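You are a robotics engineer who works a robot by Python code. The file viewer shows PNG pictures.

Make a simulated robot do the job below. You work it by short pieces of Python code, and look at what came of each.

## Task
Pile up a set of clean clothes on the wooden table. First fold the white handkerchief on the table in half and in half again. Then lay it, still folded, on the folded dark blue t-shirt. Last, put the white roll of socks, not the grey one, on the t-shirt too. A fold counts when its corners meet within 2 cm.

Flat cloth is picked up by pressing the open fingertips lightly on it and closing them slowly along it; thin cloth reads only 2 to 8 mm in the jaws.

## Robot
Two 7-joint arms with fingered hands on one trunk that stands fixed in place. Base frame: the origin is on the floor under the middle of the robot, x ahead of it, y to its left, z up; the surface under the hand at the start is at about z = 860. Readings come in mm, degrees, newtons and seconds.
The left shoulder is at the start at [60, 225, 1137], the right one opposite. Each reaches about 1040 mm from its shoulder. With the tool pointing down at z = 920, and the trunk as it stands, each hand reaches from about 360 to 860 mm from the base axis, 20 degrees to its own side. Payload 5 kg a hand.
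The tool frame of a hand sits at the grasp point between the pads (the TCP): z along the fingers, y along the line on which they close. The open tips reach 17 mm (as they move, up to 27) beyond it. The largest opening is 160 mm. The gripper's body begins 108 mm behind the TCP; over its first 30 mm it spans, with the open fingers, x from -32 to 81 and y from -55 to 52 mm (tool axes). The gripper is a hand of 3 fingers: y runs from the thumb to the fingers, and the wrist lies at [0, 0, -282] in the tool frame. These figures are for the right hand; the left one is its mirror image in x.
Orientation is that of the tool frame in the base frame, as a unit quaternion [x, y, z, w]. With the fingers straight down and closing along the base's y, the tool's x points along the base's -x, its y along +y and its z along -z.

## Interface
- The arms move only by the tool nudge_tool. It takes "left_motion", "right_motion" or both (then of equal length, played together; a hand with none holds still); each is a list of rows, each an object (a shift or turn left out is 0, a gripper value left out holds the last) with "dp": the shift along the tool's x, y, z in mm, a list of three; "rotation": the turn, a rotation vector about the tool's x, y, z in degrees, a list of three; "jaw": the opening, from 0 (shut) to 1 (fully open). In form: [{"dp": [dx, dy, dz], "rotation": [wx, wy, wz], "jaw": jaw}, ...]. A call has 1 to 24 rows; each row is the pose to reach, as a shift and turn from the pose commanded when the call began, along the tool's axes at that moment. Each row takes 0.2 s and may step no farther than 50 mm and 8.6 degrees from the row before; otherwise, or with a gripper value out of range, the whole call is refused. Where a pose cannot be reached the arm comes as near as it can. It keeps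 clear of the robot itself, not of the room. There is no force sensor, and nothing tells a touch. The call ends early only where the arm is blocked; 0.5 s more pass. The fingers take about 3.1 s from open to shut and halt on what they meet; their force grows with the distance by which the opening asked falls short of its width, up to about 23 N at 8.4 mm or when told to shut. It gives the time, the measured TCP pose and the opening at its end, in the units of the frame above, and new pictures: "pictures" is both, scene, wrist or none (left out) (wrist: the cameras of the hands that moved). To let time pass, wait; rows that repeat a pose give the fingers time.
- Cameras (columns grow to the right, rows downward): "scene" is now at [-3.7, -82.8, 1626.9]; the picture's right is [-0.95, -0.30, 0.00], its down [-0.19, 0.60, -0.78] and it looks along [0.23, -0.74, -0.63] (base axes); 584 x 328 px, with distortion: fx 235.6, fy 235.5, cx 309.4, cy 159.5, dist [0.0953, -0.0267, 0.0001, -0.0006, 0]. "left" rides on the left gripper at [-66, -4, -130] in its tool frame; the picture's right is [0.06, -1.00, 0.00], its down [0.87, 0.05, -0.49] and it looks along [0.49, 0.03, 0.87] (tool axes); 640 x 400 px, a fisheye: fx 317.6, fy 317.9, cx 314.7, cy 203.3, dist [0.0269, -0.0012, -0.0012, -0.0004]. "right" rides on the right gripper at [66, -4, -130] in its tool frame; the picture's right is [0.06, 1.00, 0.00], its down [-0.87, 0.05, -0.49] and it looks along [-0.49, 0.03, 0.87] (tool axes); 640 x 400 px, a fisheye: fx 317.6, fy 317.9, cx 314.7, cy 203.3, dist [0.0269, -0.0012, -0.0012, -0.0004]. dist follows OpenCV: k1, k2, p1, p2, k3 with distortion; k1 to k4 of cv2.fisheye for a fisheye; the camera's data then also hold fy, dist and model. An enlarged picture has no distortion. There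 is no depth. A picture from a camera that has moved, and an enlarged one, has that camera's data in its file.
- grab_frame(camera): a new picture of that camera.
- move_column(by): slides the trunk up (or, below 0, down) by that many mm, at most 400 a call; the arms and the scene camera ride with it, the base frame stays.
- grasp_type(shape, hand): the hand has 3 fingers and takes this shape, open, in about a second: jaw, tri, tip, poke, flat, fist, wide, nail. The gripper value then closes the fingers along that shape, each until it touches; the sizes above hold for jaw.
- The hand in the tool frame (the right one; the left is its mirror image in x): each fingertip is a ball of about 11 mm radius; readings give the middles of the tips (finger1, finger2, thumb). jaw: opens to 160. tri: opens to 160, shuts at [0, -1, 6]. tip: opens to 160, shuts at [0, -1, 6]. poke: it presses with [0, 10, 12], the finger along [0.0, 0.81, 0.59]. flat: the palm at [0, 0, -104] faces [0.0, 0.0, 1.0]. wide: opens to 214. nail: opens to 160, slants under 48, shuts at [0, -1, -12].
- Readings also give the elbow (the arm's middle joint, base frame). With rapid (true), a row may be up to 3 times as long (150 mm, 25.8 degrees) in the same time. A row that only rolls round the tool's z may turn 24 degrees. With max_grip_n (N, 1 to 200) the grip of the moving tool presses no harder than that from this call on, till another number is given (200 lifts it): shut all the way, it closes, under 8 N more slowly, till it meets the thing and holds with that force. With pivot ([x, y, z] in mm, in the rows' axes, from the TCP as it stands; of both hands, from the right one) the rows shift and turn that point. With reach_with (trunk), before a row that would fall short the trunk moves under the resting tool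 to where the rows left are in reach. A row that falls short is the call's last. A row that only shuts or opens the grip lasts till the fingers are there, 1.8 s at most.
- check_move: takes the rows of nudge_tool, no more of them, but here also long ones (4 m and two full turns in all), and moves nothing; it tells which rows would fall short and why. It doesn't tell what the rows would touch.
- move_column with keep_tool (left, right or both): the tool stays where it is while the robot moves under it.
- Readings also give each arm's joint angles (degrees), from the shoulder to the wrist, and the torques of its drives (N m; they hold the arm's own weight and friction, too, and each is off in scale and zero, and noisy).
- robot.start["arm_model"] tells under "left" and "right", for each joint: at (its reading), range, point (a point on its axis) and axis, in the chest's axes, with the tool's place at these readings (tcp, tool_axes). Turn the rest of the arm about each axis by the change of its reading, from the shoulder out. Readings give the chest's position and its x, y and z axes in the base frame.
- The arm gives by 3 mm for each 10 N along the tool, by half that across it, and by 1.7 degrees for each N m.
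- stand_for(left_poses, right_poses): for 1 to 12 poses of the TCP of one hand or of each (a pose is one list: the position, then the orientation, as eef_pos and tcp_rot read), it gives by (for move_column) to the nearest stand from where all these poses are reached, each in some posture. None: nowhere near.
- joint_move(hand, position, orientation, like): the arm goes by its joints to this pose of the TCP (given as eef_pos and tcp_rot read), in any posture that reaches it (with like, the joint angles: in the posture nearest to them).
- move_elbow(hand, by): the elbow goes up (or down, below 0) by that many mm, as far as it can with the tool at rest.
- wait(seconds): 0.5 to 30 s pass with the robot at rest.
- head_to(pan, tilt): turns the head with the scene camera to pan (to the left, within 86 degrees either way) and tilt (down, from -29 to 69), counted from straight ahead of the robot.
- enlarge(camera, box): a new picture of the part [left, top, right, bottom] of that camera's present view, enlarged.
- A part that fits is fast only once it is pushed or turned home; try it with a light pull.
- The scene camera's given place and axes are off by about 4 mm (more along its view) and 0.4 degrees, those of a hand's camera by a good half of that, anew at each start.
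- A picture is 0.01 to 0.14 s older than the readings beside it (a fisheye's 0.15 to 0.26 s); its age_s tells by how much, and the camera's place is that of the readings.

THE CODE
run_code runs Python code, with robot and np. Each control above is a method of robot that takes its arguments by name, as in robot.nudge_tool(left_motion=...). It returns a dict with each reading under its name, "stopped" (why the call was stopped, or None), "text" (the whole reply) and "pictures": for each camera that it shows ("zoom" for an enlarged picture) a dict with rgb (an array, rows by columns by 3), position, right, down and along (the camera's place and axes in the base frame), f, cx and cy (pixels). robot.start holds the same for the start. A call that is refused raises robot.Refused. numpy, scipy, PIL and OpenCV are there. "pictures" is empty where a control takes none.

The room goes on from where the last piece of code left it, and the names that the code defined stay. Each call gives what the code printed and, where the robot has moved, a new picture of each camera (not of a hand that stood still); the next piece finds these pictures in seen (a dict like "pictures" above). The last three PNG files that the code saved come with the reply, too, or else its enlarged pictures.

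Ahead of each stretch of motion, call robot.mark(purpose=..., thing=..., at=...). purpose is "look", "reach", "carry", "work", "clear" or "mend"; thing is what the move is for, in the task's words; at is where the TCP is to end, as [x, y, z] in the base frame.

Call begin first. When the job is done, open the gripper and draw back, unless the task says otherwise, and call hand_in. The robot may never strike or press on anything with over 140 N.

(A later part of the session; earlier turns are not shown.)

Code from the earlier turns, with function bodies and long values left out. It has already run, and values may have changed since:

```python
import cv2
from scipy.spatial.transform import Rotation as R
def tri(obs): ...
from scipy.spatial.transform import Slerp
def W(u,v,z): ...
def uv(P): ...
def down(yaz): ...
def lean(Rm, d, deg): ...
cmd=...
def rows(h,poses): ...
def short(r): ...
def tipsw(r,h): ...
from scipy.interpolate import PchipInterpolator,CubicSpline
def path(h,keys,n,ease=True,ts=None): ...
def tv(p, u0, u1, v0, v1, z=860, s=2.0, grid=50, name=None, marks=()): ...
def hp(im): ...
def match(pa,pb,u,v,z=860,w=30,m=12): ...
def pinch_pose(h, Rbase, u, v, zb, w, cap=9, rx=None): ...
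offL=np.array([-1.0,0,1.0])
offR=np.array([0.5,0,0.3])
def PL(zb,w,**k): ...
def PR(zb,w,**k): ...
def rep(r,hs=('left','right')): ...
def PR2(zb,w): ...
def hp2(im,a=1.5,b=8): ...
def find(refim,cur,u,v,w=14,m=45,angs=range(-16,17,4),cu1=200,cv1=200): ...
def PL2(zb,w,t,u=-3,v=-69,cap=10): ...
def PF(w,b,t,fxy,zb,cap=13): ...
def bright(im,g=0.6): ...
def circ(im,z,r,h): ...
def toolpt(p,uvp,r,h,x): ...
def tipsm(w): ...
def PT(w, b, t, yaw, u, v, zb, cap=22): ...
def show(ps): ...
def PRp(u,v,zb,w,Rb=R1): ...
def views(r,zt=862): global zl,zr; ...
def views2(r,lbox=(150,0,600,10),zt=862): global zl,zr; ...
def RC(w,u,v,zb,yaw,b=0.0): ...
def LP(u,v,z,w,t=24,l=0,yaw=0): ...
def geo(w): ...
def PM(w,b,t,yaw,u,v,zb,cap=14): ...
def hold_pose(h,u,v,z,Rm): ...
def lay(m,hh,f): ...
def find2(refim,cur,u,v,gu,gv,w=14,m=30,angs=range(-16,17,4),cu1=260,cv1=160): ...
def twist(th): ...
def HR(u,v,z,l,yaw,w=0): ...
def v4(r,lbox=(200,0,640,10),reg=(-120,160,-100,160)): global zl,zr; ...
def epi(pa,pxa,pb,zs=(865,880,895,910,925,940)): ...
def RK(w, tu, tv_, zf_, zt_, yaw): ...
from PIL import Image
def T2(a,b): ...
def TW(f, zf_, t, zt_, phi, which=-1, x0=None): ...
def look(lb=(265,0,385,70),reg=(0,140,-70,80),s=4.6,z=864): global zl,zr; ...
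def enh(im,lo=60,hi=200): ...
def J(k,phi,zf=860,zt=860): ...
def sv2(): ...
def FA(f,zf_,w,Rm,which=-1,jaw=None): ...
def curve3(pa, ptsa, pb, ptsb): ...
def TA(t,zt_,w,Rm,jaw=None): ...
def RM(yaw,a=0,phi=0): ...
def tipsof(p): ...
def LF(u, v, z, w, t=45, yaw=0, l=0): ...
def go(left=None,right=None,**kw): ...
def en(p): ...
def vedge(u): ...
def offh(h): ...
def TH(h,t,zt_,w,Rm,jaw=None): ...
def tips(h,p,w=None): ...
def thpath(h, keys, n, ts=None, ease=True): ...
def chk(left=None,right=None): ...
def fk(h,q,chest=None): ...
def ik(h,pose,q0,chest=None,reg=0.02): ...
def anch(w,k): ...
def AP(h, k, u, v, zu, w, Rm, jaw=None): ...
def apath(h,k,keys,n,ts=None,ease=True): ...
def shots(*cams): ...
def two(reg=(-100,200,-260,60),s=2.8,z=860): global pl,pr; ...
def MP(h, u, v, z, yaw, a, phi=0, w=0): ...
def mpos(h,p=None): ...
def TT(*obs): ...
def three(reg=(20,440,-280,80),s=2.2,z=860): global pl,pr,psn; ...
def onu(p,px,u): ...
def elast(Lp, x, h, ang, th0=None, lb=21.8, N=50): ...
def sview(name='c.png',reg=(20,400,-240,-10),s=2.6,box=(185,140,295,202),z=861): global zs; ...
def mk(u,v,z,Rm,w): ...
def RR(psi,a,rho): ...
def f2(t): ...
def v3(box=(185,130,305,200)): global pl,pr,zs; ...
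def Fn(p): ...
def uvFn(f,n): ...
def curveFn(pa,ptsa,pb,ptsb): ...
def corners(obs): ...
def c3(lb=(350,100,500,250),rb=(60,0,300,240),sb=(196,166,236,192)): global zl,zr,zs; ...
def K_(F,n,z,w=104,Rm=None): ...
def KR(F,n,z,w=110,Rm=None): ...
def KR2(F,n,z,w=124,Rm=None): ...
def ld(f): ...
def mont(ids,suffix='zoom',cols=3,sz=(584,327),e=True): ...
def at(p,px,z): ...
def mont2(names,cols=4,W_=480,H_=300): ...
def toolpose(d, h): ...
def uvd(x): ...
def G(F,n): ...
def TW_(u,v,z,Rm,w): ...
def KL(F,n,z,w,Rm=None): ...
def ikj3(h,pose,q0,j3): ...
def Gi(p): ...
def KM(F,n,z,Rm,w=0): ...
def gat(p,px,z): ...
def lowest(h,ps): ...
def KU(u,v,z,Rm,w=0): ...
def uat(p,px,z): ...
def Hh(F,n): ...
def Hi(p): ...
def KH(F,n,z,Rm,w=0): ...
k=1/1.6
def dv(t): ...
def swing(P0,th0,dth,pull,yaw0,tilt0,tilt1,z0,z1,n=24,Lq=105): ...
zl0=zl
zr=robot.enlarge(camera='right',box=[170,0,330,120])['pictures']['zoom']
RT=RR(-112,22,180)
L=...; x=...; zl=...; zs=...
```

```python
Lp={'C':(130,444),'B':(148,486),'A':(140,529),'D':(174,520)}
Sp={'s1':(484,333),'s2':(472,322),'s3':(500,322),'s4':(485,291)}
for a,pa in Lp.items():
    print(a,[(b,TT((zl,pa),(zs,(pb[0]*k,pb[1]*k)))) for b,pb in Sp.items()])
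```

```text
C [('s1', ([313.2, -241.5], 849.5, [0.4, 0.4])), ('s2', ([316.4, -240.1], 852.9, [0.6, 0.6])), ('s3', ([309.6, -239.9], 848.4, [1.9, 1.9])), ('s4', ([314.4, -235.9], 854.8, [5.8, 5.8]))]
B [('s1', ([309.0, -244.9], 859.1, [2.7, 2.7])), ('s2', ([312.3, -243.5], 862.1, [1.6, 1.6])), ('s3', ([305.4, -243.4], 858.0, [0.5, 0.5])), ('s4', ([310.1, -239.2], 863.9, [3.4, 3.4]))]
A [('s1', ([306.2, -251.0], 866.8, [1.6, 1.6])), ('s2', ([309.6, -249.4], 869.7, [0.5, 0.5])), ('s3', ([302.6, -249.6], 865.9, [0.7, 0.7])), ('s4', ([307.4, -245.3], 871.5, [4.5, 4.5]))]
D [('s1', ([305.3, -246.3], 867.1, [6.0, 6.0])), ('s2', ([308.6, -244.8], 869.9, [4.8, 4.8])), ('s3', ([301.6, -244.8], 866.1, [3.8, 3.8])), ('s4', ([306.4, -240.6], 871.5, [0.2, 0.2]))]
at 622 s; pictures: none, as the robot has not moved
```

```python
c=cmd['right'];pm=c[0]+offR+c[1].apply(anch(0,'m'));Pm=np.ravel(uv(pm));Rh=c[1]
L=apath('left','t',[(371,-139,860.2,104,RT)],3)
Rr=apath('right','m',[KU(Pm[0]+2,Pm[1]+8,pm[2]-2,Rh)],3)
sv=list(cmd['right']);cmd['right']=list(Rr[-1])
t0=tips('right',Rr[-1])[2];print(t0)
R2=apath('right','t',[(t0[0],t0[1],t0[2]-1,34,Rh)],6,ease=False);R2+=[R2[-1]]
cmd['right']=list(R2[-1])
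R3=apath('right','t',[(t0[0]-17,t0[1]-5,t0[2]-1,42,Rh),(t0[0]-32,t0[1]-16,t0[2]+3,50,Rh)],8)
cmd['right']=sv
RA=Rr+R2+R3;LA=L+[L[-1]]*(len(RA)-3)
x=chk(left=LA,right=RA)
if 'every row is in reach' in x['text']:
    robot.mark(purpose='clear',thing='white handkerchief',at=(RA[-1][0]+offR).tolist())
    r=go(left=LA,right=RA,max_grip_n=12);rep(r)
    zl=robot.enlarge(camera='left',box=[260,130,500,370])['pictures']['zoom'];Image.fromarray(en(zl)['rgb']).save('a.png')
    zs=robot.enlarge(camera='scene',box=[176,176,236,222])['pictures']['zoom'];Image.fromarray(cv2.resize(enh(zs['rgb']),None,fx=1.6,fy=1.6,interpolation=cv2.INTER_CUBIC)).save('c.png')
```

```text
left max step 3.4 0.0
right max step 3.5 0.0
[ 245.4 -147.6  866.9]
right max step 4.3 0.0
right max step 4.7 0.0
every row is in reach
left fingertips at the last pose, as now bent (base frame): [[648.0, -127.0, 823.0], [620.0, -138.0, 822.0], [676.0, -241.0, 872.0]]
right fingertips at the last pose, as now bent (base frame): [[583.0, -325.0, 907.0], [577.0, -355.0, 907.0], [562.0, -336.0, 897.0]]
left err [0.1 2.4 2.2] [-0.2 -0.4  0.1] width 104.0
right err [0.1 1.  0.3] [-0.2 -0.3  0.3] width 47.7
left tipbottom [812.4 812.5 862.1] uv [[430.5, -241.1], [402.9, -251.7], [373.2, -139.4]] tool [[-14.7, 62.1, 6.8], [14.9, 61.6, 6.7], [0.3, -63.9, 4.7]] tq [-7.92, -22.67, 8.27, -0.94, -0.27, -0.41, -0.09]
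right tipbottom [908.8 910.1 868.9] uv [[259.4, -123.3], [234.9, -106.5], [213.3, -164.4]] tool [[14.8, 35.5, 7.3], [-14.9, 36.2, 6.3], [0.0, -36.5, 5.3]] tq [-8.5, -9.9, -1.89, -4.02, 0.08, -0.43, 0.13]
at 626 s; pictures: scene, right, left, a.png, c.png
```

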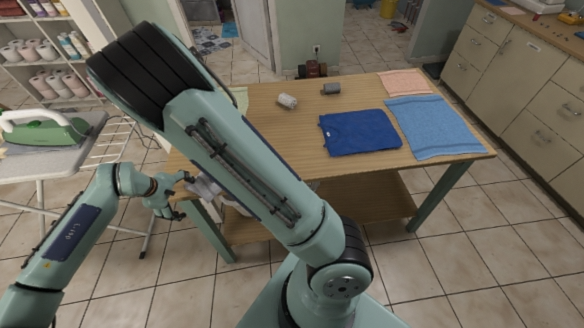

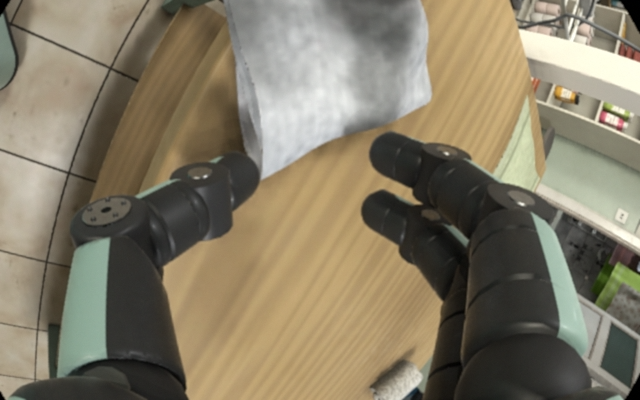

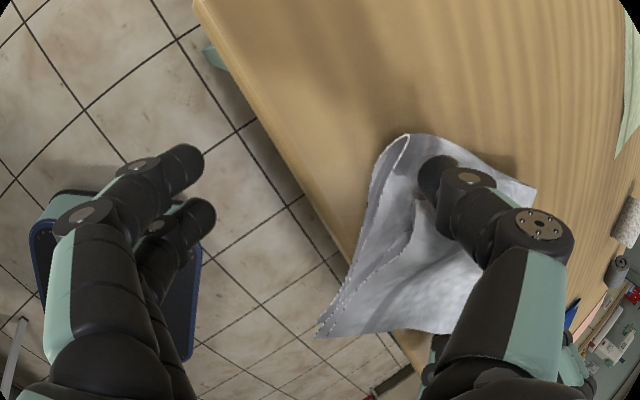

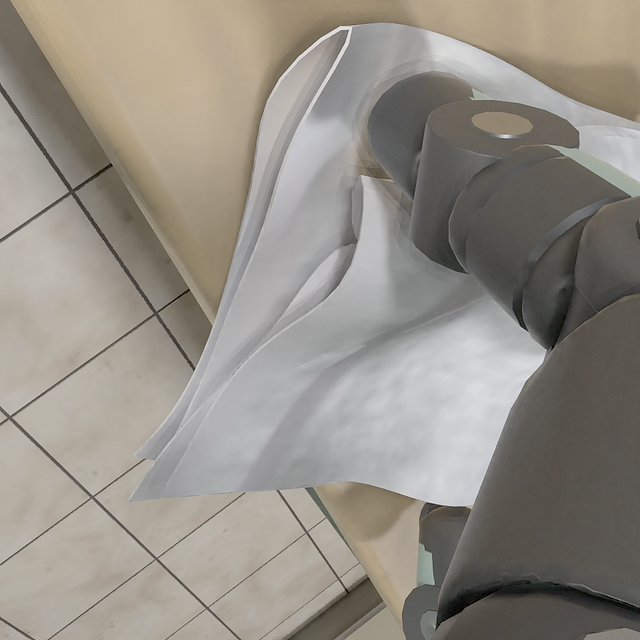

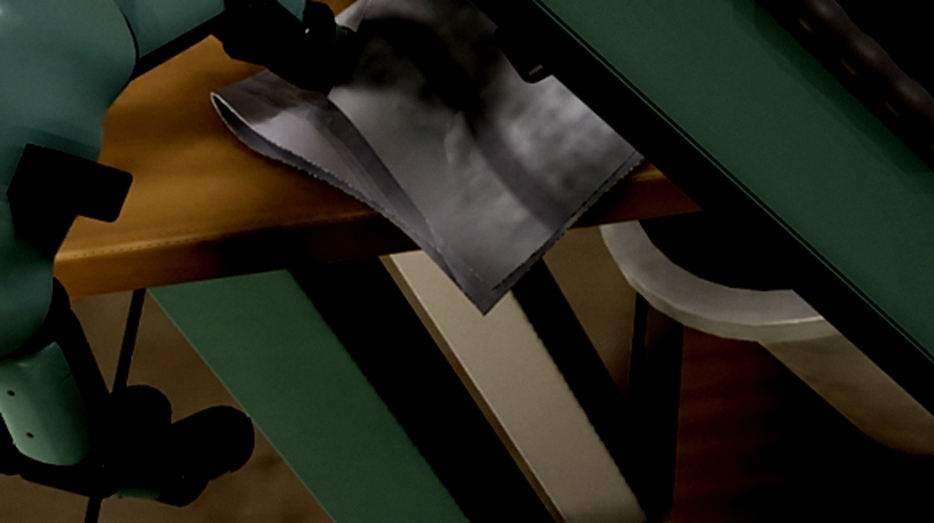

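```python
RL2=RR(-128,30,180)
L=apath('left','t',[(373,-139,885,104,RT),(400,-138,925,104,Slerp([0,1],R.concatenate([RT,RL2]))([0.3])[0]),(485,-150,965,104,RL2)],12,ts=[0,0.25,0.55,1]);L+=[L[-1]]*8
RG=RR(-90,42,0)
Rr=apath('right','t',[(211,-172,880,54,RR(-62,36,0)),(226,-222,884,66,RR(-80,39,0)),(268,-282,850,80,RR(-88,42,0)),(300,-288,824,88,RG)],20,ts=[0,0.2,0.45,0.76,1])
for i in range(1,20,2): print(np.round(tips('right',Rr[i]),0).tolist(),np.round(tips('left',L[i]),0).tolist())
x=chk(left=L,right=Rr)
if 'every row is in reach' in x['text']:
    robot.mark(purpose='reach',thing='white handkerchief',at=(Rr[-1][0]+offR).tolist())
    r=go(left=L,right=Rr,max_grip_n=12);rep(r)
    c3(lb=(230,130,450,350),rb=(220,0,520,300),sb=(186,161,256,212))
```

```text
left max step 20.4 2.8
right max step 17.3 4.5
[[256.0, -122.0, 915.0], [231.0, -106.0, 915.0], [212.0, -165.0, 874.0]] [[402.0, -252.0, 823.0], [429.0, -241.0, 823.0], [372.0, -139.0, 871.0]]
[[254.0, -123.0, 921.0], [228.0, -108.0, 921.0], [211.0, -169.0, 878.0]] [[406.0, -252.0, 842.0], [433.0, -240.0, 842.0], [374.0, -139.0, 891.0]]
[[251.0, -127.0, 927.0], [224.0, -115.0, 927.0], [212.0, -179.0, 881.0]] [[431.0, -248.0, 867.0], [458.0, -234.0, 867.0], [394.0, -138.0, 919.0]]
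[[252.0, -145.0, 934.0], [223.0, -137.0, 935.0], [220.0, -205.0, 884.0]] [[467.0, -244.0, 884.0], [492.0, -229.0, 884.0], [422.0, -140.0, 941.0]]
[[256.0, -165.0, 939.0], [226.0, -161.0, 939.0], [231.0, -233.0, 882.0]] [[508.0, -244.0, 895.0], [532.0, -226.0, 895.0], [457.0, -145.0, 956.0]]
[[270.0, -190.0, 930.0], [240.0, -187.0, 930.0], [248.0, -262.0, 869.0]] [[540.0, -245.0, 901.0], [564.0, -226.0, 901.0], [485.0, -150.0, 965.0]]
[[284.0, -205.0, 919.0], [254.0, -204.0, 919.0], [266.0, -281.0, 852.0]] [[540.0, -245.0, 901.0], [564.0, -226.0, 901.0], [485.0, -150.0, 965.0]]
[[296.0, -207.0, 910.0], [266.0, -206.0, 910.0], [280.0, -285.0, 840.0]] [[540.0, -245.0, 901.0], [564.0, -226.0, 901.0], [485.0, -150.0, 965.0]]
[[307.0, -206.0, 902.0], [277.0, -206.0, 902.0], [292.0, -288.0, 831.0]] [[540.0, -245.0, 901.0], [564.0, -226.0, 901.0], [485.0, -150.0, 965.0]]
[[315.0, -206.0, 897.0], [285.0, -206.0, 897.0], [300.0, -288.0, 824.0]] [[540.0, -245.0, 901.0], [564.0, -226.0, 901.0], [485.0, -150.0, 965.0]]
every row is in reach
left fingertips at the last pose, as now bent (base frame): [[756.0, -46.0, 912.0], [726.0, -48.0, 912.0], [751.0, -155.0, 977.0]]
right fingertips at the last pose, as now bent (base frame): [[577.0, -221.0, 894.0], [555.0, -242.0, 894.0], [528.0, -192.0, 847.0]]
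left err [-1.4  2.   1. ] [0.1 0.1 0.4] width 103.8
right err [-2.7  0.8 -0.2] [-0.5 -0.2  0.1] width 88.0
left tipbottom [900.7 901.1 965.4] uv [[563.7, -227.4], [540.1, -245.1], [485.9, -150.9]] tool [[-14.7, 62.1, 6.8], [14.9, 61.6, 6.7], [0.3, -63.9, 4.7]] tq [-8.82, -27.83, 8.29, -1.14, 0.31, -0.38, -0.26]
right tipbottom [896.1 894.6 821.8] uv [[312.4, -209.0], [283.4, -208.7], [297.5, -290.7]] tool [[14.4, 54.3, 5.9], [-14.6, 53.5, 7.2], [-0.2, -56.1, 5.6]] tq [-7.34, -13.04, -8.05, -0.85, -0.3, -0.39, 0.09]
at 631 s; pictures: scene, right, left, a.png, b.png, c.png
```

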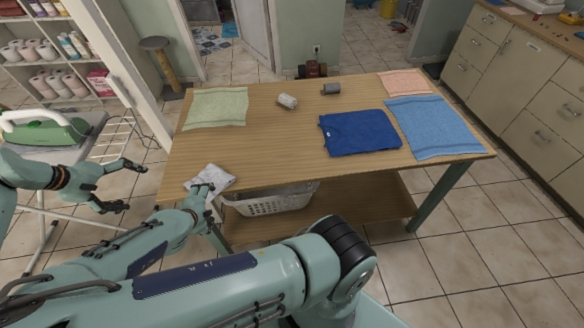

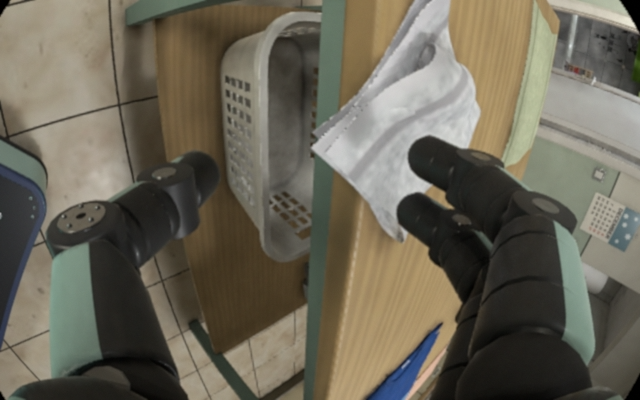

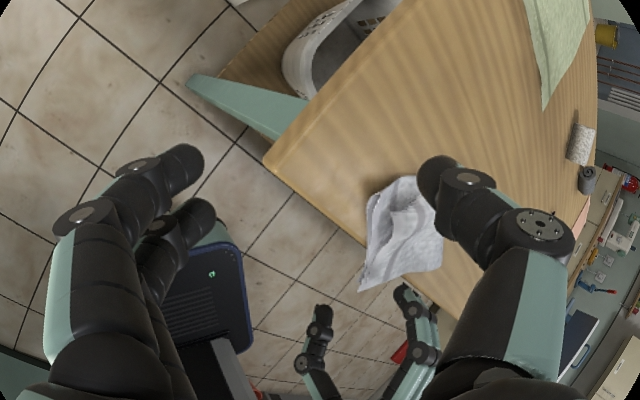

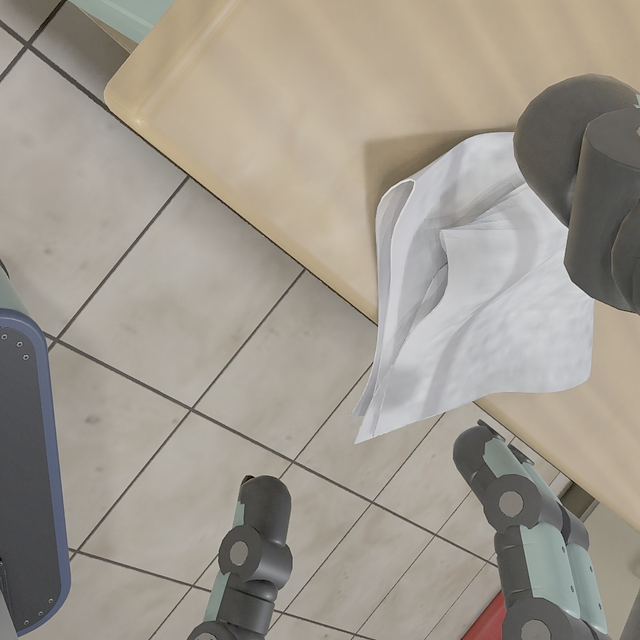

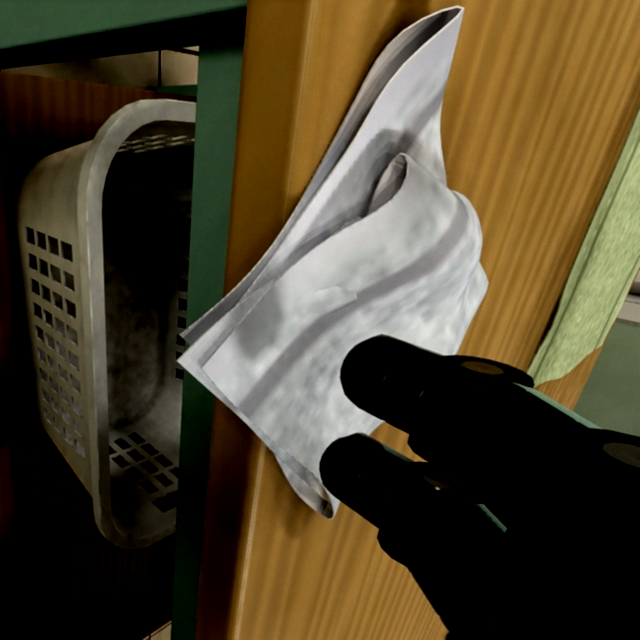

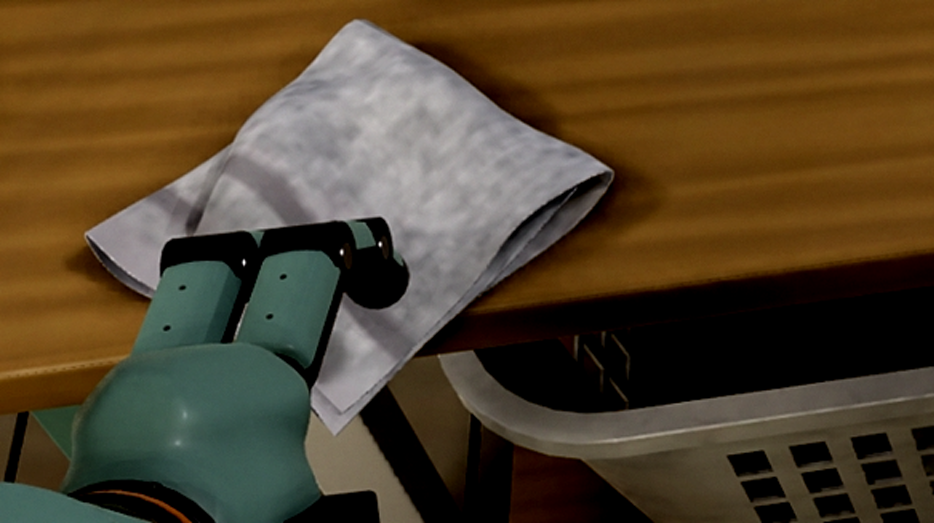

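```python
zl0,zr0,zs0=zl,zr,zs
P=corners({'Eb':[(zl0,(414,179)),(zr0,(462,8)),(zs0,(85*k,234*k))],'Et':[(zl0,(441,232)),(zr0,(403,155))],'M':[(zr0,(331,517)),(zs0,(614*k,174*k))],'K':[(zr0,(488,283)),(zs0,(357*k,20*k))]})
zl=robot.enlarge(camera='left',box=[335,245,395,305])['pictures']['zoom'];Image.fromarray(en(zl)['rgb']).save('a.png')
zr=robot.enlarge(camera='right',box=[295,105,365,175])['pictures']['zoom'];Image.fromarray(enh(zr['rgb'])).save('b.png')
```

```text
Eb ([407.6, -152.9], 877.6, [0.5, 2.3, 2.4]) [37.8, -154.1]
Et ([372.3, -156.6], 872.7, [0.6, 0.6]) [3.4, -145.1]
M ([217.6, -146.0], 872.4, [3.0, 3.0]) [-137.6, -80.7]
K ([321.3, -62.1], 879.7, [3.7, 3.7]) [-11.0, -38.7]
{'EbEt': (35.5, 35.8), 'EbM': (190.1, 190.2), 'EbK': (125.3, 125.3), 'EtM': (155.1, 155.1), 'EtK': (107.4, 107.6), 'MK': (133.4, 133.6)}
at 631 s; pictures: a.png, b.png
```

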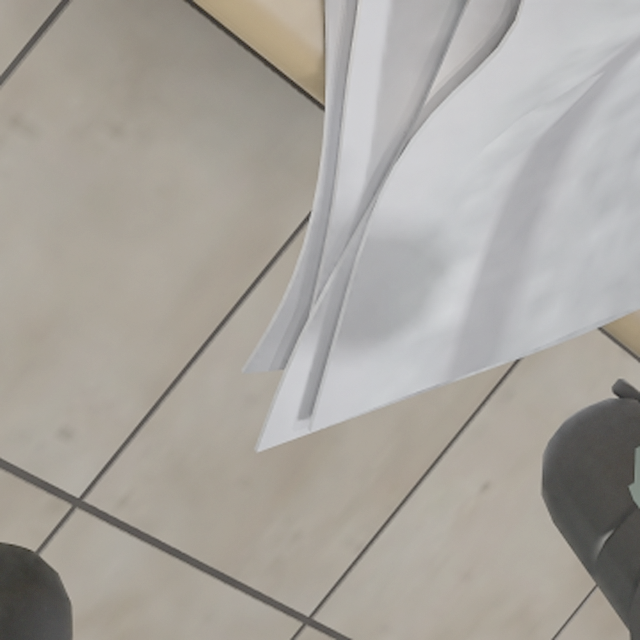

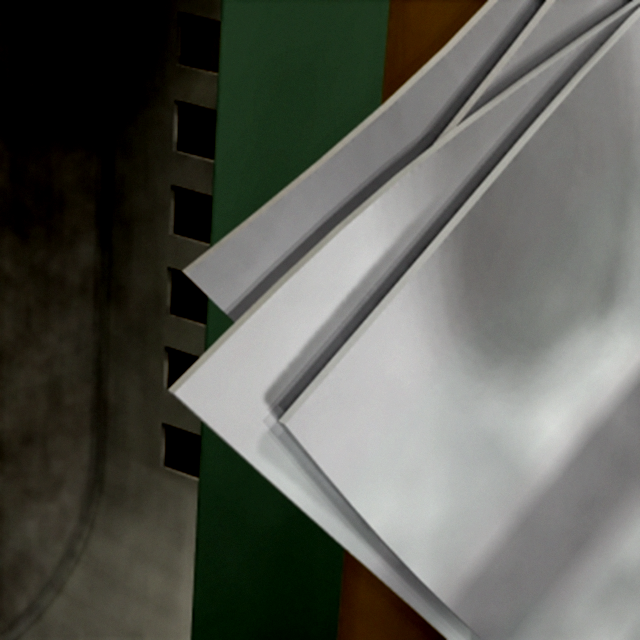

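```python
P=corners({'C':[(zl,(242,371)),(zr,(183,271))],'A':[(zl,(256,451)),(zr,(170,390))],'D':[(zl,(311,431)),(zr,(281,420))]})
im=tv(zs0,200,430,-260,-40,z=868,s=3,name='c.png')
```

```text
C ([318.5, -234.0], 854.3, [0.3, 0.3]) [-74.2, -198.6]
A ([313.6, -241.2], 861.5, [0.3, 0.3]) [-81.3, -203.6]
D ([311.0, -233.8], 864.6, [0.3, 0.3]) [-81.1, -195.8]
{'CA': (8.7, 11.3), 'CD': (7.5, 12.7), 'AD': (7.8, 8.4)}
at 631 s; pictures: c.png
```

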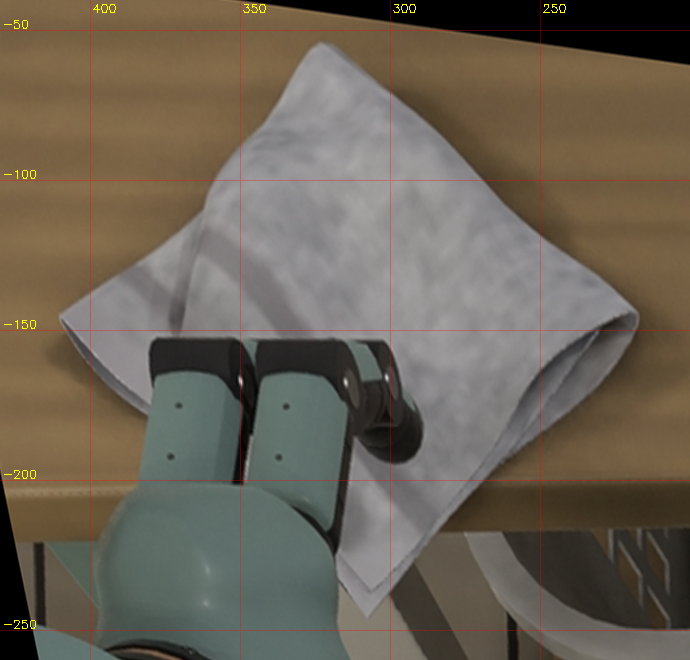

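```python
zl=robot.enlarge(camera='left',box=[335,165,465,295])['pictures']['zoom'];Image.fromarray(enh(zl['rgb'])).save('a.png')
zr=robot.enlarge(camera='right',box=[300,0,490,190])['pictures']['zoom'];Image.fromarray(enh(zr['rgb'])).save('b.png')
```

```text
at 631 s; pictures: a.png, b.png
```

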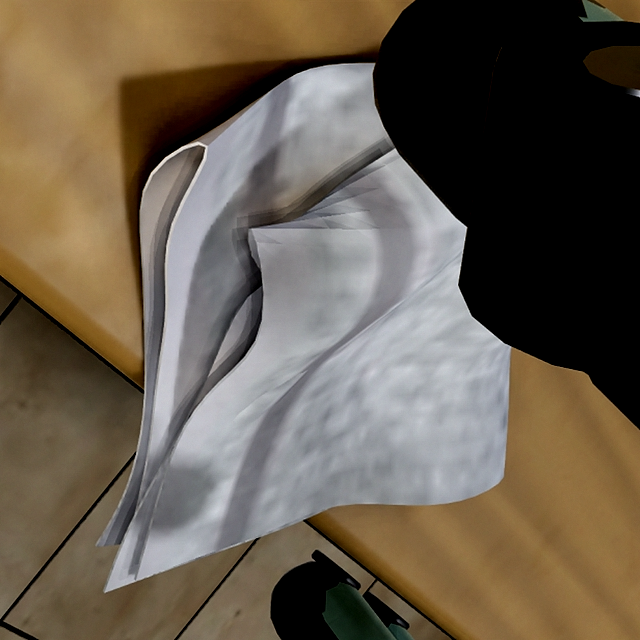

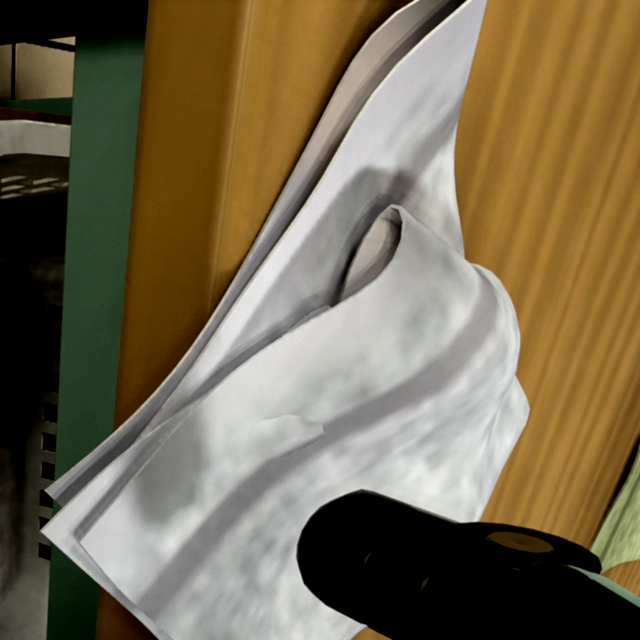

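```python
def dens(pl,n=200):
    pl=np.array(pl,float);s=np.r_[0,np.cumsum(np.linalg.norm(np.diff(pl,axis=0),axis=1))];t=np.linspace(0,s[-1],n)
    return np.c_[PchipInterpolator(s,pl[:,0])(t),PchipInterpolator(s,pl[:,1])(t)]
def curve3(p1,l1,p2,l2,n=14):
    a=dens(l1,n);b=dens(l2,120);E=np.zeros((n,120));X=np.zeros((n,120,3))
    for i in range(n):
        for j in range(120):
            x,e=tri([(p1,tuple(a[i])),(p2,tuple(b[j]))]);E[i,j]=e[0]+0.02*abs(j-i*119/(n-1));X[i,j]=x
    j=E.argmin(1);Q=X[np.arange(n),j];Q=np.c_[uv(Q),Q[:,2]]
    print(np.c_[Q.round(0),E.min(1).round(1)].tolist(),'len',np.linalg.norm(np.diff(Q,axis=0),axis=1).sum().round())
    return Q
hD=curve3(zl,[(137,581),(150,520),(168,455),(195,405),(235,365),(257,335),(262,290),(258,255),(251,229)],zr,[(80,542),(130,483),(175,425),(215,388),(260,352),(330,307),(375,280),(398,245),(400,208)])
st=curve3(zl,[(228,545),(250,450),(300,380),(370,320),(398,260),(390,210),(365,180)],zr,[(150,610),(200,545),(270,470),(400,405),(470,350),(487,300),(478,268)])
hC=curve3(zl,[(97,545),(128,485),(141,420),(143,330),(139,220),(146,178),(175,150),(203,144)],zr,[(45,490),(130,418),(205,325),(270,215),(320,115),(360,48),(410,8),(440,-8)])
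```

```text
[[312.0, -234.0, 866.0, 0.2], [315.0, -227.0, 864.0, 0.0], [320.0, -220.0, 863.0, 0.1], [324.0, -214.0, 863.0, 0.0], [333.0, -207.0, 865.0, 0.1], [337.0, -201.0, 865.0, 0.1], [343.0, -194.0, 868.0, 0.1], [349.0, -187.0, 873.0, 0.2], [354.0, -181.0, 878.0, 0.3], [358.0, -175.0, 880.0, 0.4], [357.0, -169.0, 877.0, 0.1], [367.0, -164.0, 880.0, 0.2], [370.0, -160.0, 876.0, 0.1], [373.0, -156.0, 873.0, 1.0]] len 109.0
[[305.0, -212.0, 874.0, 0.3], [300.0, -205.0, 867.0, 1.0], [304.0, -197.0, 866.0, 1.1], [308.0, -190.0, 866.0, 1.0], [314.0, -183.0, 867.0, 0.3], [321.0, -175.0, 871.0, 0.0], [324.0, -168.0, 873.0, 0.1], [328.0, -160.0, 878.0, 0.0], [332.0, -154.0, 882.0, 0.1], [335.0, -147.0, 884.0, 0.1], [334.0, -139.0, 880.0, 0.2], [356.0, -138.0, 890.0, 0.3], [360.0, -134.0, 886.0, 0.3], [305.0, -115.0, 836.0, 1.4]] len 200.0
[[321.0, -233.0, 857.0, 0.1], [330.0, -224.0, 862.0, 0.1], [340.0, -216.0, 866.0, 0.3], [338.0, -209.0, 860.0, 0.3], [344.0, -202.0, 860.0, 0.0], [357.0, -196.0, 864.0, 0.1], [365.0, -190.0, 864.0, 0.1], [371.0, -185.0, 863.0, 0.1], [378.0, -180.0, 862.0, 0.1], [385.0, -174.0, 862.0, 0.1], [392.0, -169.0, 861.0, 0.0], [401.0, -164.0, 865.0, 0.1], [407.0, -158.0, 871.0, 0.1], [335.0, -136.0, 809.0, 2.4]] len 223.0
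at 631 s; pictures: none, as the robot has not moved
```

```python
A2=apath('right','t',[(313,-240,827,78,RG),(315,-219,838,56,RG),(315,-215,851,26,RG)],14,ts=[0,0.42,0.7,1])
for p in A2: print(np.round(tips('right',p),0).tolist())
x=chk(right=A2)
if 'every row is in reach' in x['text']:
    robot.mark(purpose='reach',thing='white handkerchief',at=(A2[-1][0]+offR).tolist())
    r=go(right=A2,max_grip_n=12);rep(r)
    c3(lb=(330,210,430,310),rb=(220,80,420,280),sb=(186,161,256,212))
```

```text
right max step 8.4 0.0
[[317.0, -200.0, 897.0], [287.0, -200.0, 897.0], [302.0, -282.0, 824.0]]
[[319.0, -193.0, 896.0], [289.0, -193.0, 896.0], [304.0, -275.0, 824.0]]
[[322.0, -186.0, 896.0], [292.0, -186.0, 896.0], [307.0, -267.0, 824.0]]
[[324.0, -178.0, 895.0], [294.0, -178.0, 895.0], [309.0, -258.0, 825.0]]
[[326.0, -171.0, 894.0], [296.0, -171.0, 894.0], [311.0, -249.0, 826.0]]
[[328.0, -165.0, 893.0], [298.0, -165.0, 893.0], [313.0, -241.0, 827.0]]
[[329.0, -161.0, 892.0], [299.0, -161.0, 892.0], [314.0, -233.0, 829.0]]
[[329.0, -158.0, 891.0], [299.0, -158.0, 891.0], [315.0, -225.0, 833.0]]
[[330.0, -159.0, 890.0], [300.0, -159.0, 890.0], [315.0, -220.0, 837.0]]
[[330.0, -163.0, 888.0], [300.0, -163.0, 888.0], [315.0, -218.0, 840.0]]
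[[330.0, -168.0, 886.0], [300.0, -168.0, 886.0], [315.0, -216.0, 844.0]]
[[330.0, -173.0, 883.0], [300.0, -173.0, 883.0], [315.0, -216.0, 847.0]]
[[330.0, -179.0, 880.0], [300.0, -179.0, 880.0], [315.0, -215.0, 849.0]]
[[330.0, -184.0, 877.0], [300.0, -184.0, 877.0], [315.0, -215.0, 851.0]]
every row is in reach
right fingertips at the last pose, as now bent (base frame): [[630.0, -255.0, 910.0], [608.0, -276.0, 909.0], [562.0, -206.0, 837.0]]
right err [0.1 1.8 1. ] [-0.5 -0.2  0.1] width 29.5
left tipbottom [900.8 901.2 965.5] uv [[563.5, -227.3], [539.9, -245.1], [485.7, -150.8]] tool [[-14.7, 62.1, 6.8], [14.9, 61.6, 6.7], [0.3, -63.9, 4.7]] tq [-9.68, -27.58, 7.67, -0.24, 0.46, -0.28, -0.08]
right tipbottom [879.6 880.7 849. ] uv [[331.4, -181.3], [301.2, -180.6], [315.4, -219.0]] tool [[15.7, 24.4, 6.4], [-14.5, 25.6, 6.1], [-0.2, -24.1, 3.6]] tq [-7.16, -12.83, -7.59, -1.99, -0.22, -0.42, 0.1]
at 634 s; pictures: scene, right, a.png, b.png, c.png
```

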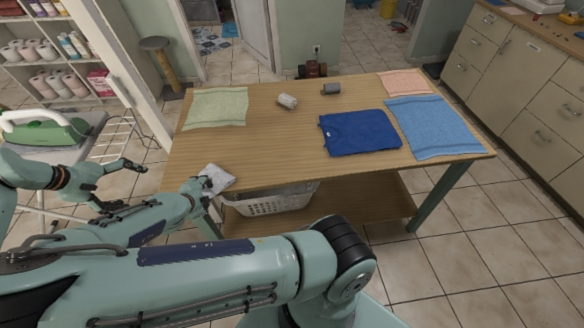

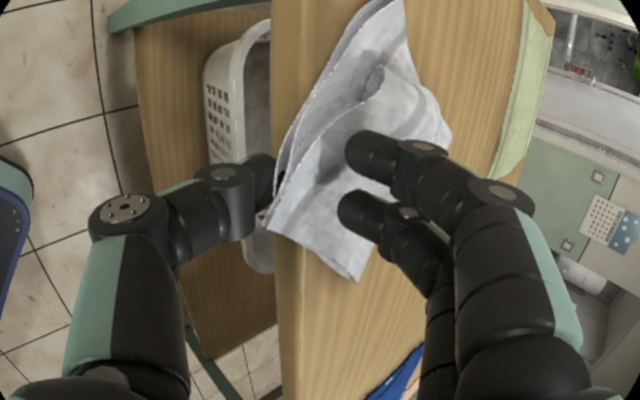

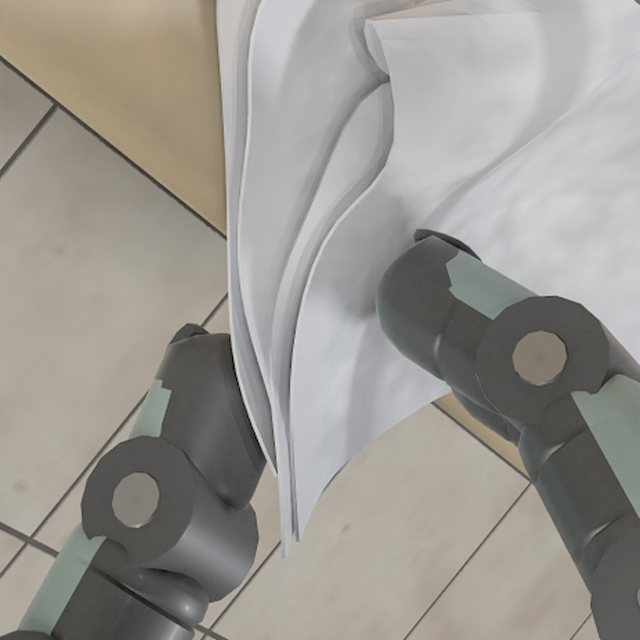

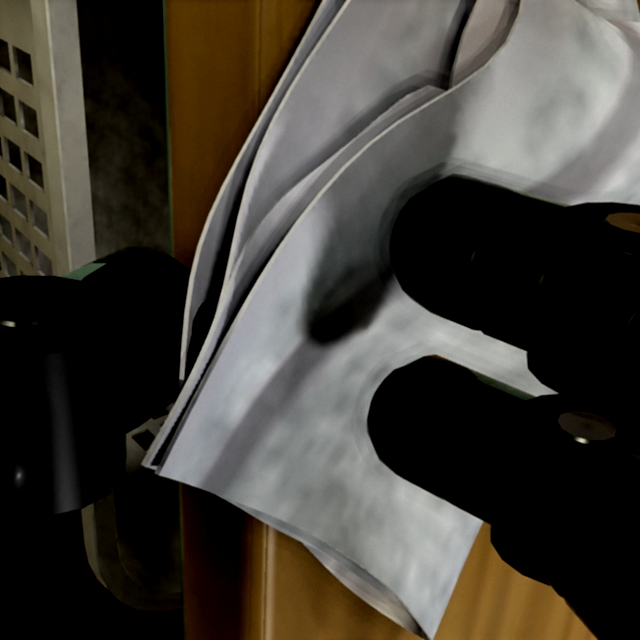

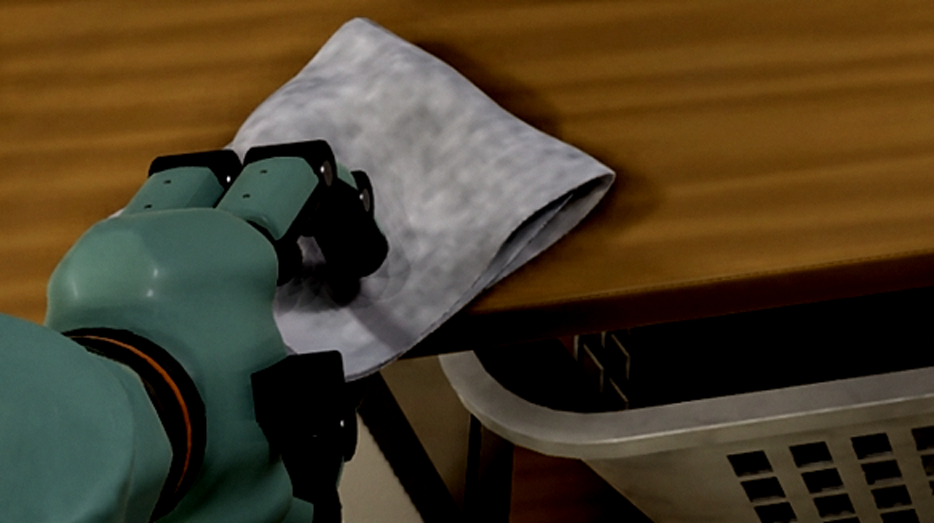

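```python
P=corners({'C':[(zl,(276,478)),(zr,(182,381))],'A':[(zl,(285,558)),(zr,(142,465))],'D':[(zl,(298,540)),(zr,(160,475))]})
zl=robot.enlarge(camera='left',box=[350,260,395,305])['pictures']['zoom'];Image.fromarray(enh(zl['rgb'])).save('a.png')
zr=robot.enlarge(camera='right',box=[245,170,315,240])['pictures']['zoom'];Image.fromarray(zr['rgb']).save('b.png')
```

```text
C ([317.4, -224.1], 878.4, [0.3, 0.3]) [-71.7, -189.0]
A ([310.1, -234.3], 884.5, [1.1, 1.1]) [-82.1, -195.9]
D ([306.1, -230.4], 882.3, [0.6, 0.6]) [-84.5, -190.9]
{'CA': (12.5, 13.9), 'CD': (12.9, 13.5), 'AD': (5.6, 6.0)}
at 634 s; pictures: a.png, b.png
```

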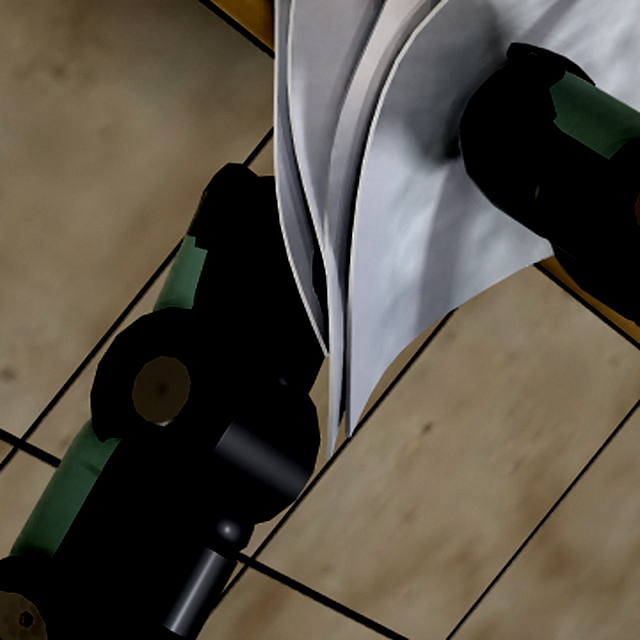

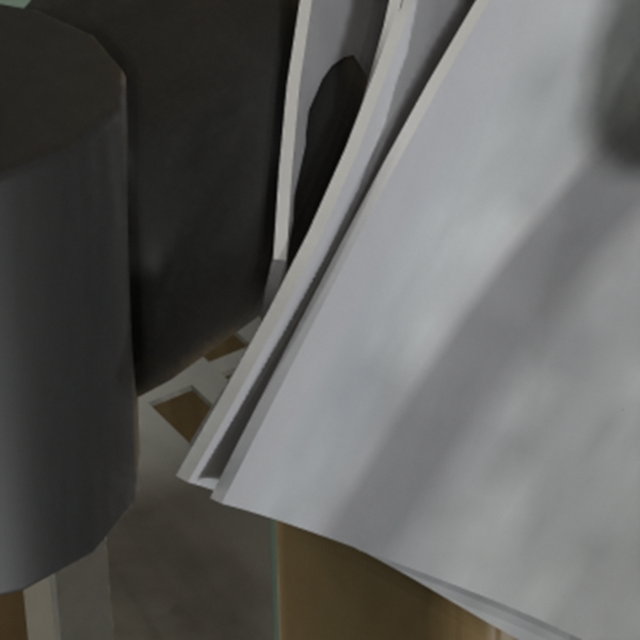

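```python
A3=apath('right','t',[(314.5,-214.5,853.5,12,RG),(314.5,-214,856,0,RG)],5,ts=[0,0.55,1],ease=False)
A3+=[A3[-1]]*3
x=chk(right=A3)
if 'every row is in reach' in x['text']:
    robot.mark(purpose='reach',thing='white handkerchief',at=(A3[-1][0]+offR).tolist())
    r=go(right=A3,max_grip_n=12);rep(r)
    c3(lb=(330,210,430,310),rb=(240,110,400,270),sb=(186,161,256,212))
```

```text
right max step 3.2 0.0
every row is in reach
right fingertips at the last pose, as now bent (base frame): [[610.0, -235.0, 885.0], [588.0, -256.0, 885.0], [573.0, -218.0, 854.0]]
right err [-0.1 -0.2  1. ] [-0.6 -0.2  0. ] width 8.8
left tipbottom [900.8 901.2 965.5] uv [[563.5, -227.4], [539.9, -245.2], [485.7, -150.9]] tool [[-14.7, 62.1, 6.8], [14.9, 61.6, 6.7], [0.3, -63.9, 4.7]] tq [-9.27, -28.29, 8.78, -0.29, 0.41, -0.37, -0.16]
right tipbottom [868.6 868.7 852.5] uv [[329.1, -195.6], [298.7, -195.6], [314.5, -215.4]] tool [[15.5, 12.8, 5.3], [-14.9, 12.8, 5.3], [0.9, -12.7, 3.8]] tq [-7.96, -12.82, -6.16, -1.4, -0.23, 0.0, 0.16]
at 637 s; pictures: scene, right, a.png, b.png, c.png
```

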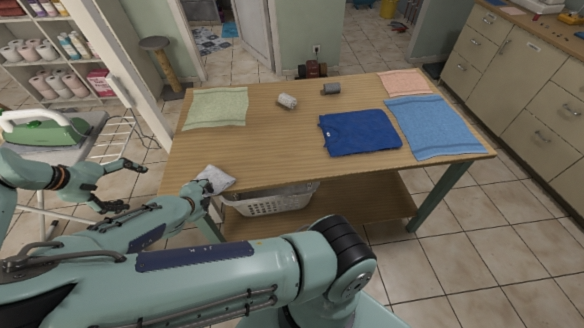

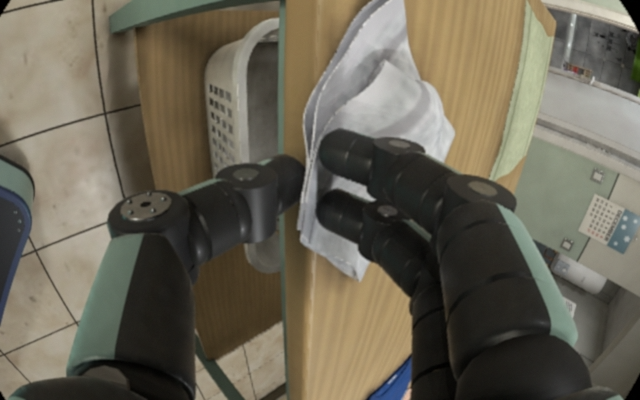

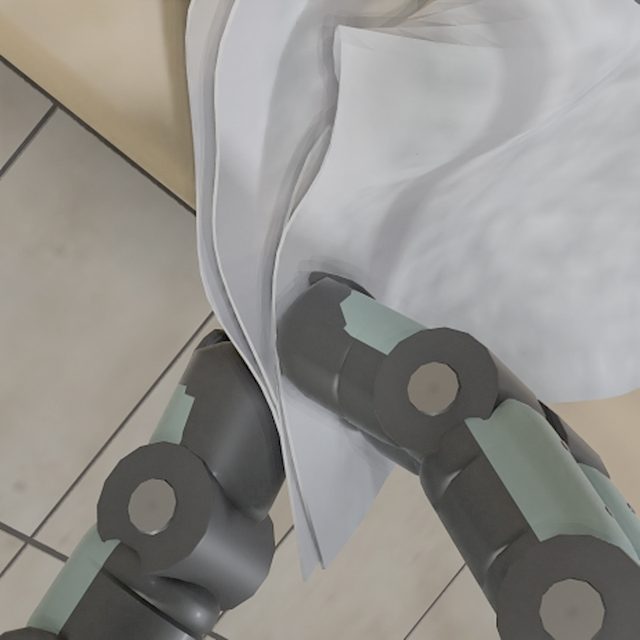

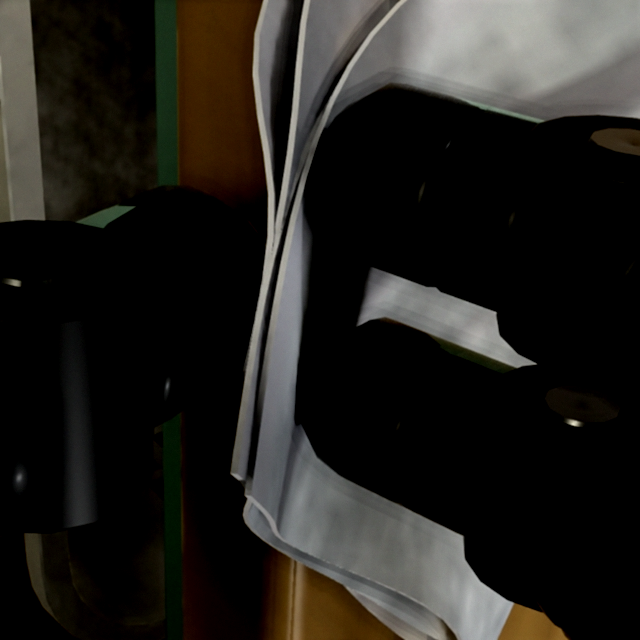

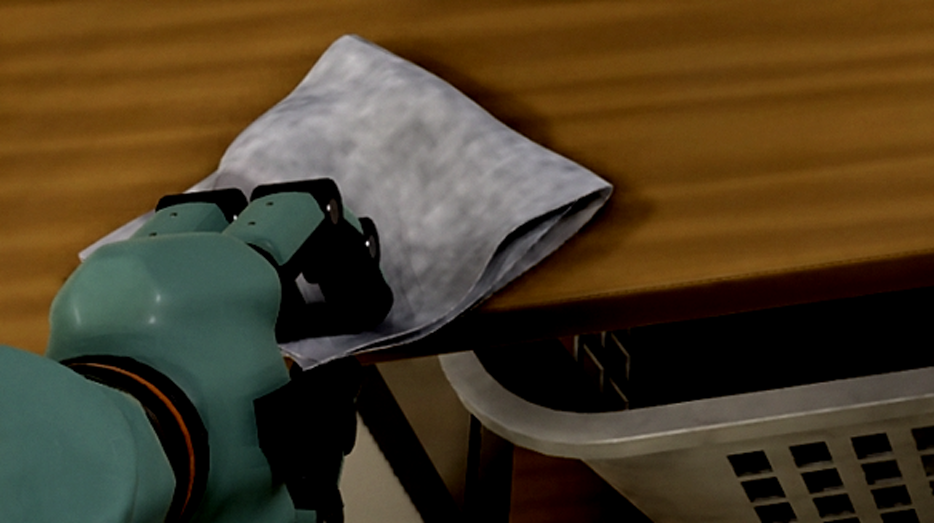

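```python
P=corners({'A':[(zl,(304,579)),(zr,(232,475))],'D':[(zl,(324,569)),(zr,(246,495))]})
zt=robot.enlarge(camera='scene',box=[265,75,425,170])['pictures']['zoom'];Image.fromarray(cv2.resize(zt['rgb'],None,fx=1.6,fy=1.6,interpolation=cv2.INTER_CUBIC)).save('a.png')
im=tv(zt,-560,100,-200,420,z=880,s=1.5,name='b.png')
zr=robot.enlarge(camera='right',box=[275,165,345,235])['pictures']['zoom'];Image.fromarray(zr['rgb']).save('c.png')
```

```text
A ([311.4, -234.0], 891.5, [0.2, 0.2]) [-80.8, -196.1]
D ([306.8, -230.8], 890.4, [0.3, 0.3]) [-84.0, -191.5]
{'AD': (5.6, 5.7)}
at 637 s; pictures: a.png, b.png, c.png
```

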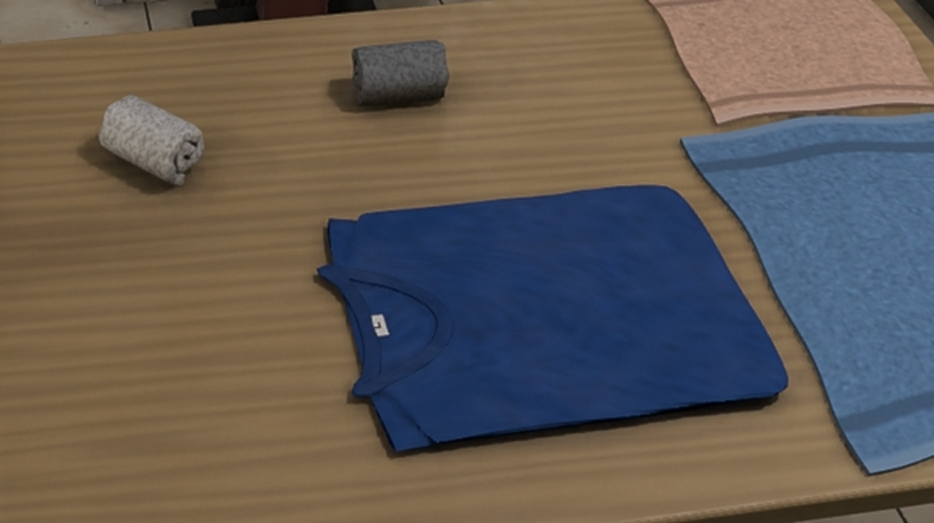

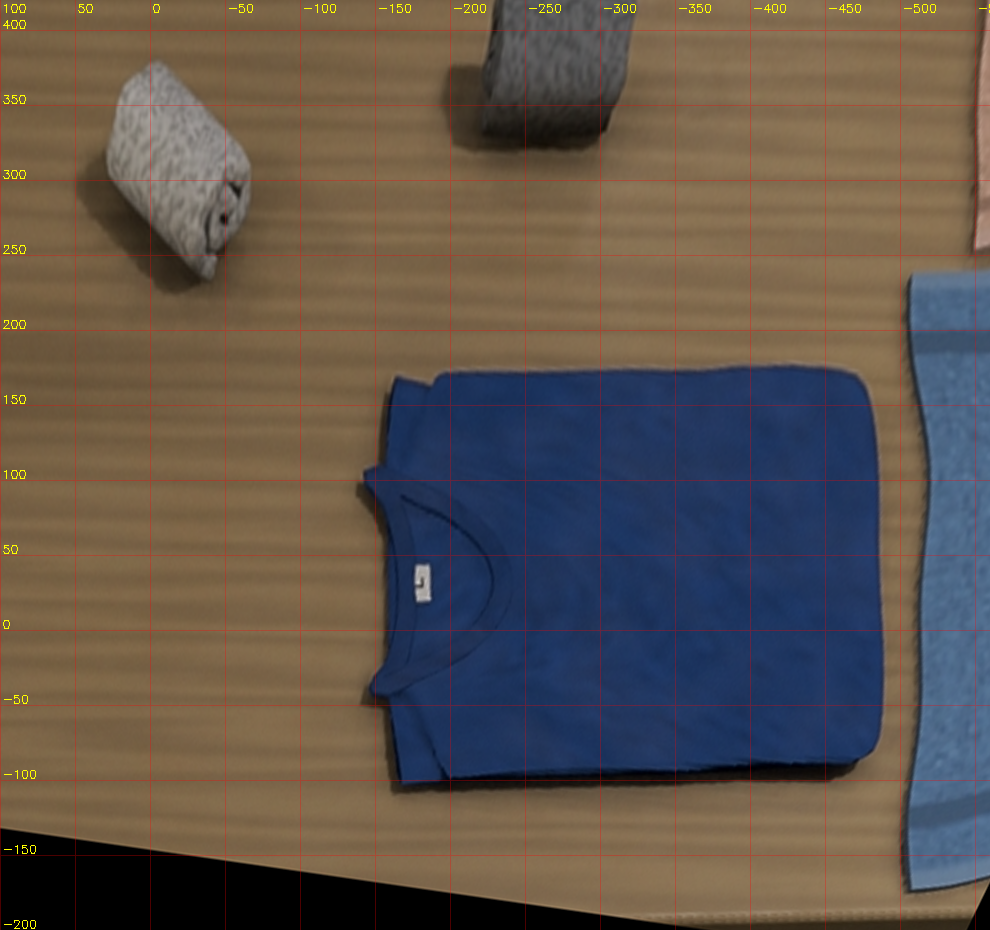

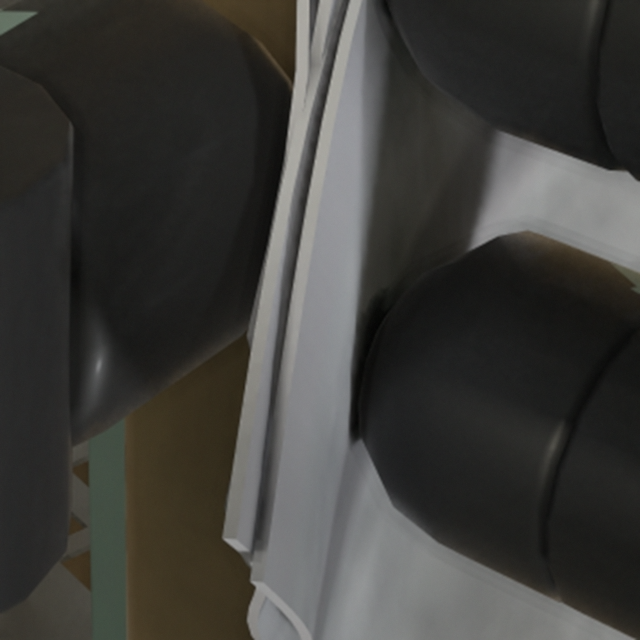

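```python
zl=robot.enlarge(camera='left',box=[355,262,397,304])['pictures']['zoom'];Image.fromarray(enh(zl['rgb'])).save('a.png')
zr=robot.enlarge(camera='right',box=[280,185,330,235])['pictures']['zoom'];Image.fromarray(en(zr)['rgb']).save('b.png')
```

```text
at 637 s; pictures: a.png, b.png
```

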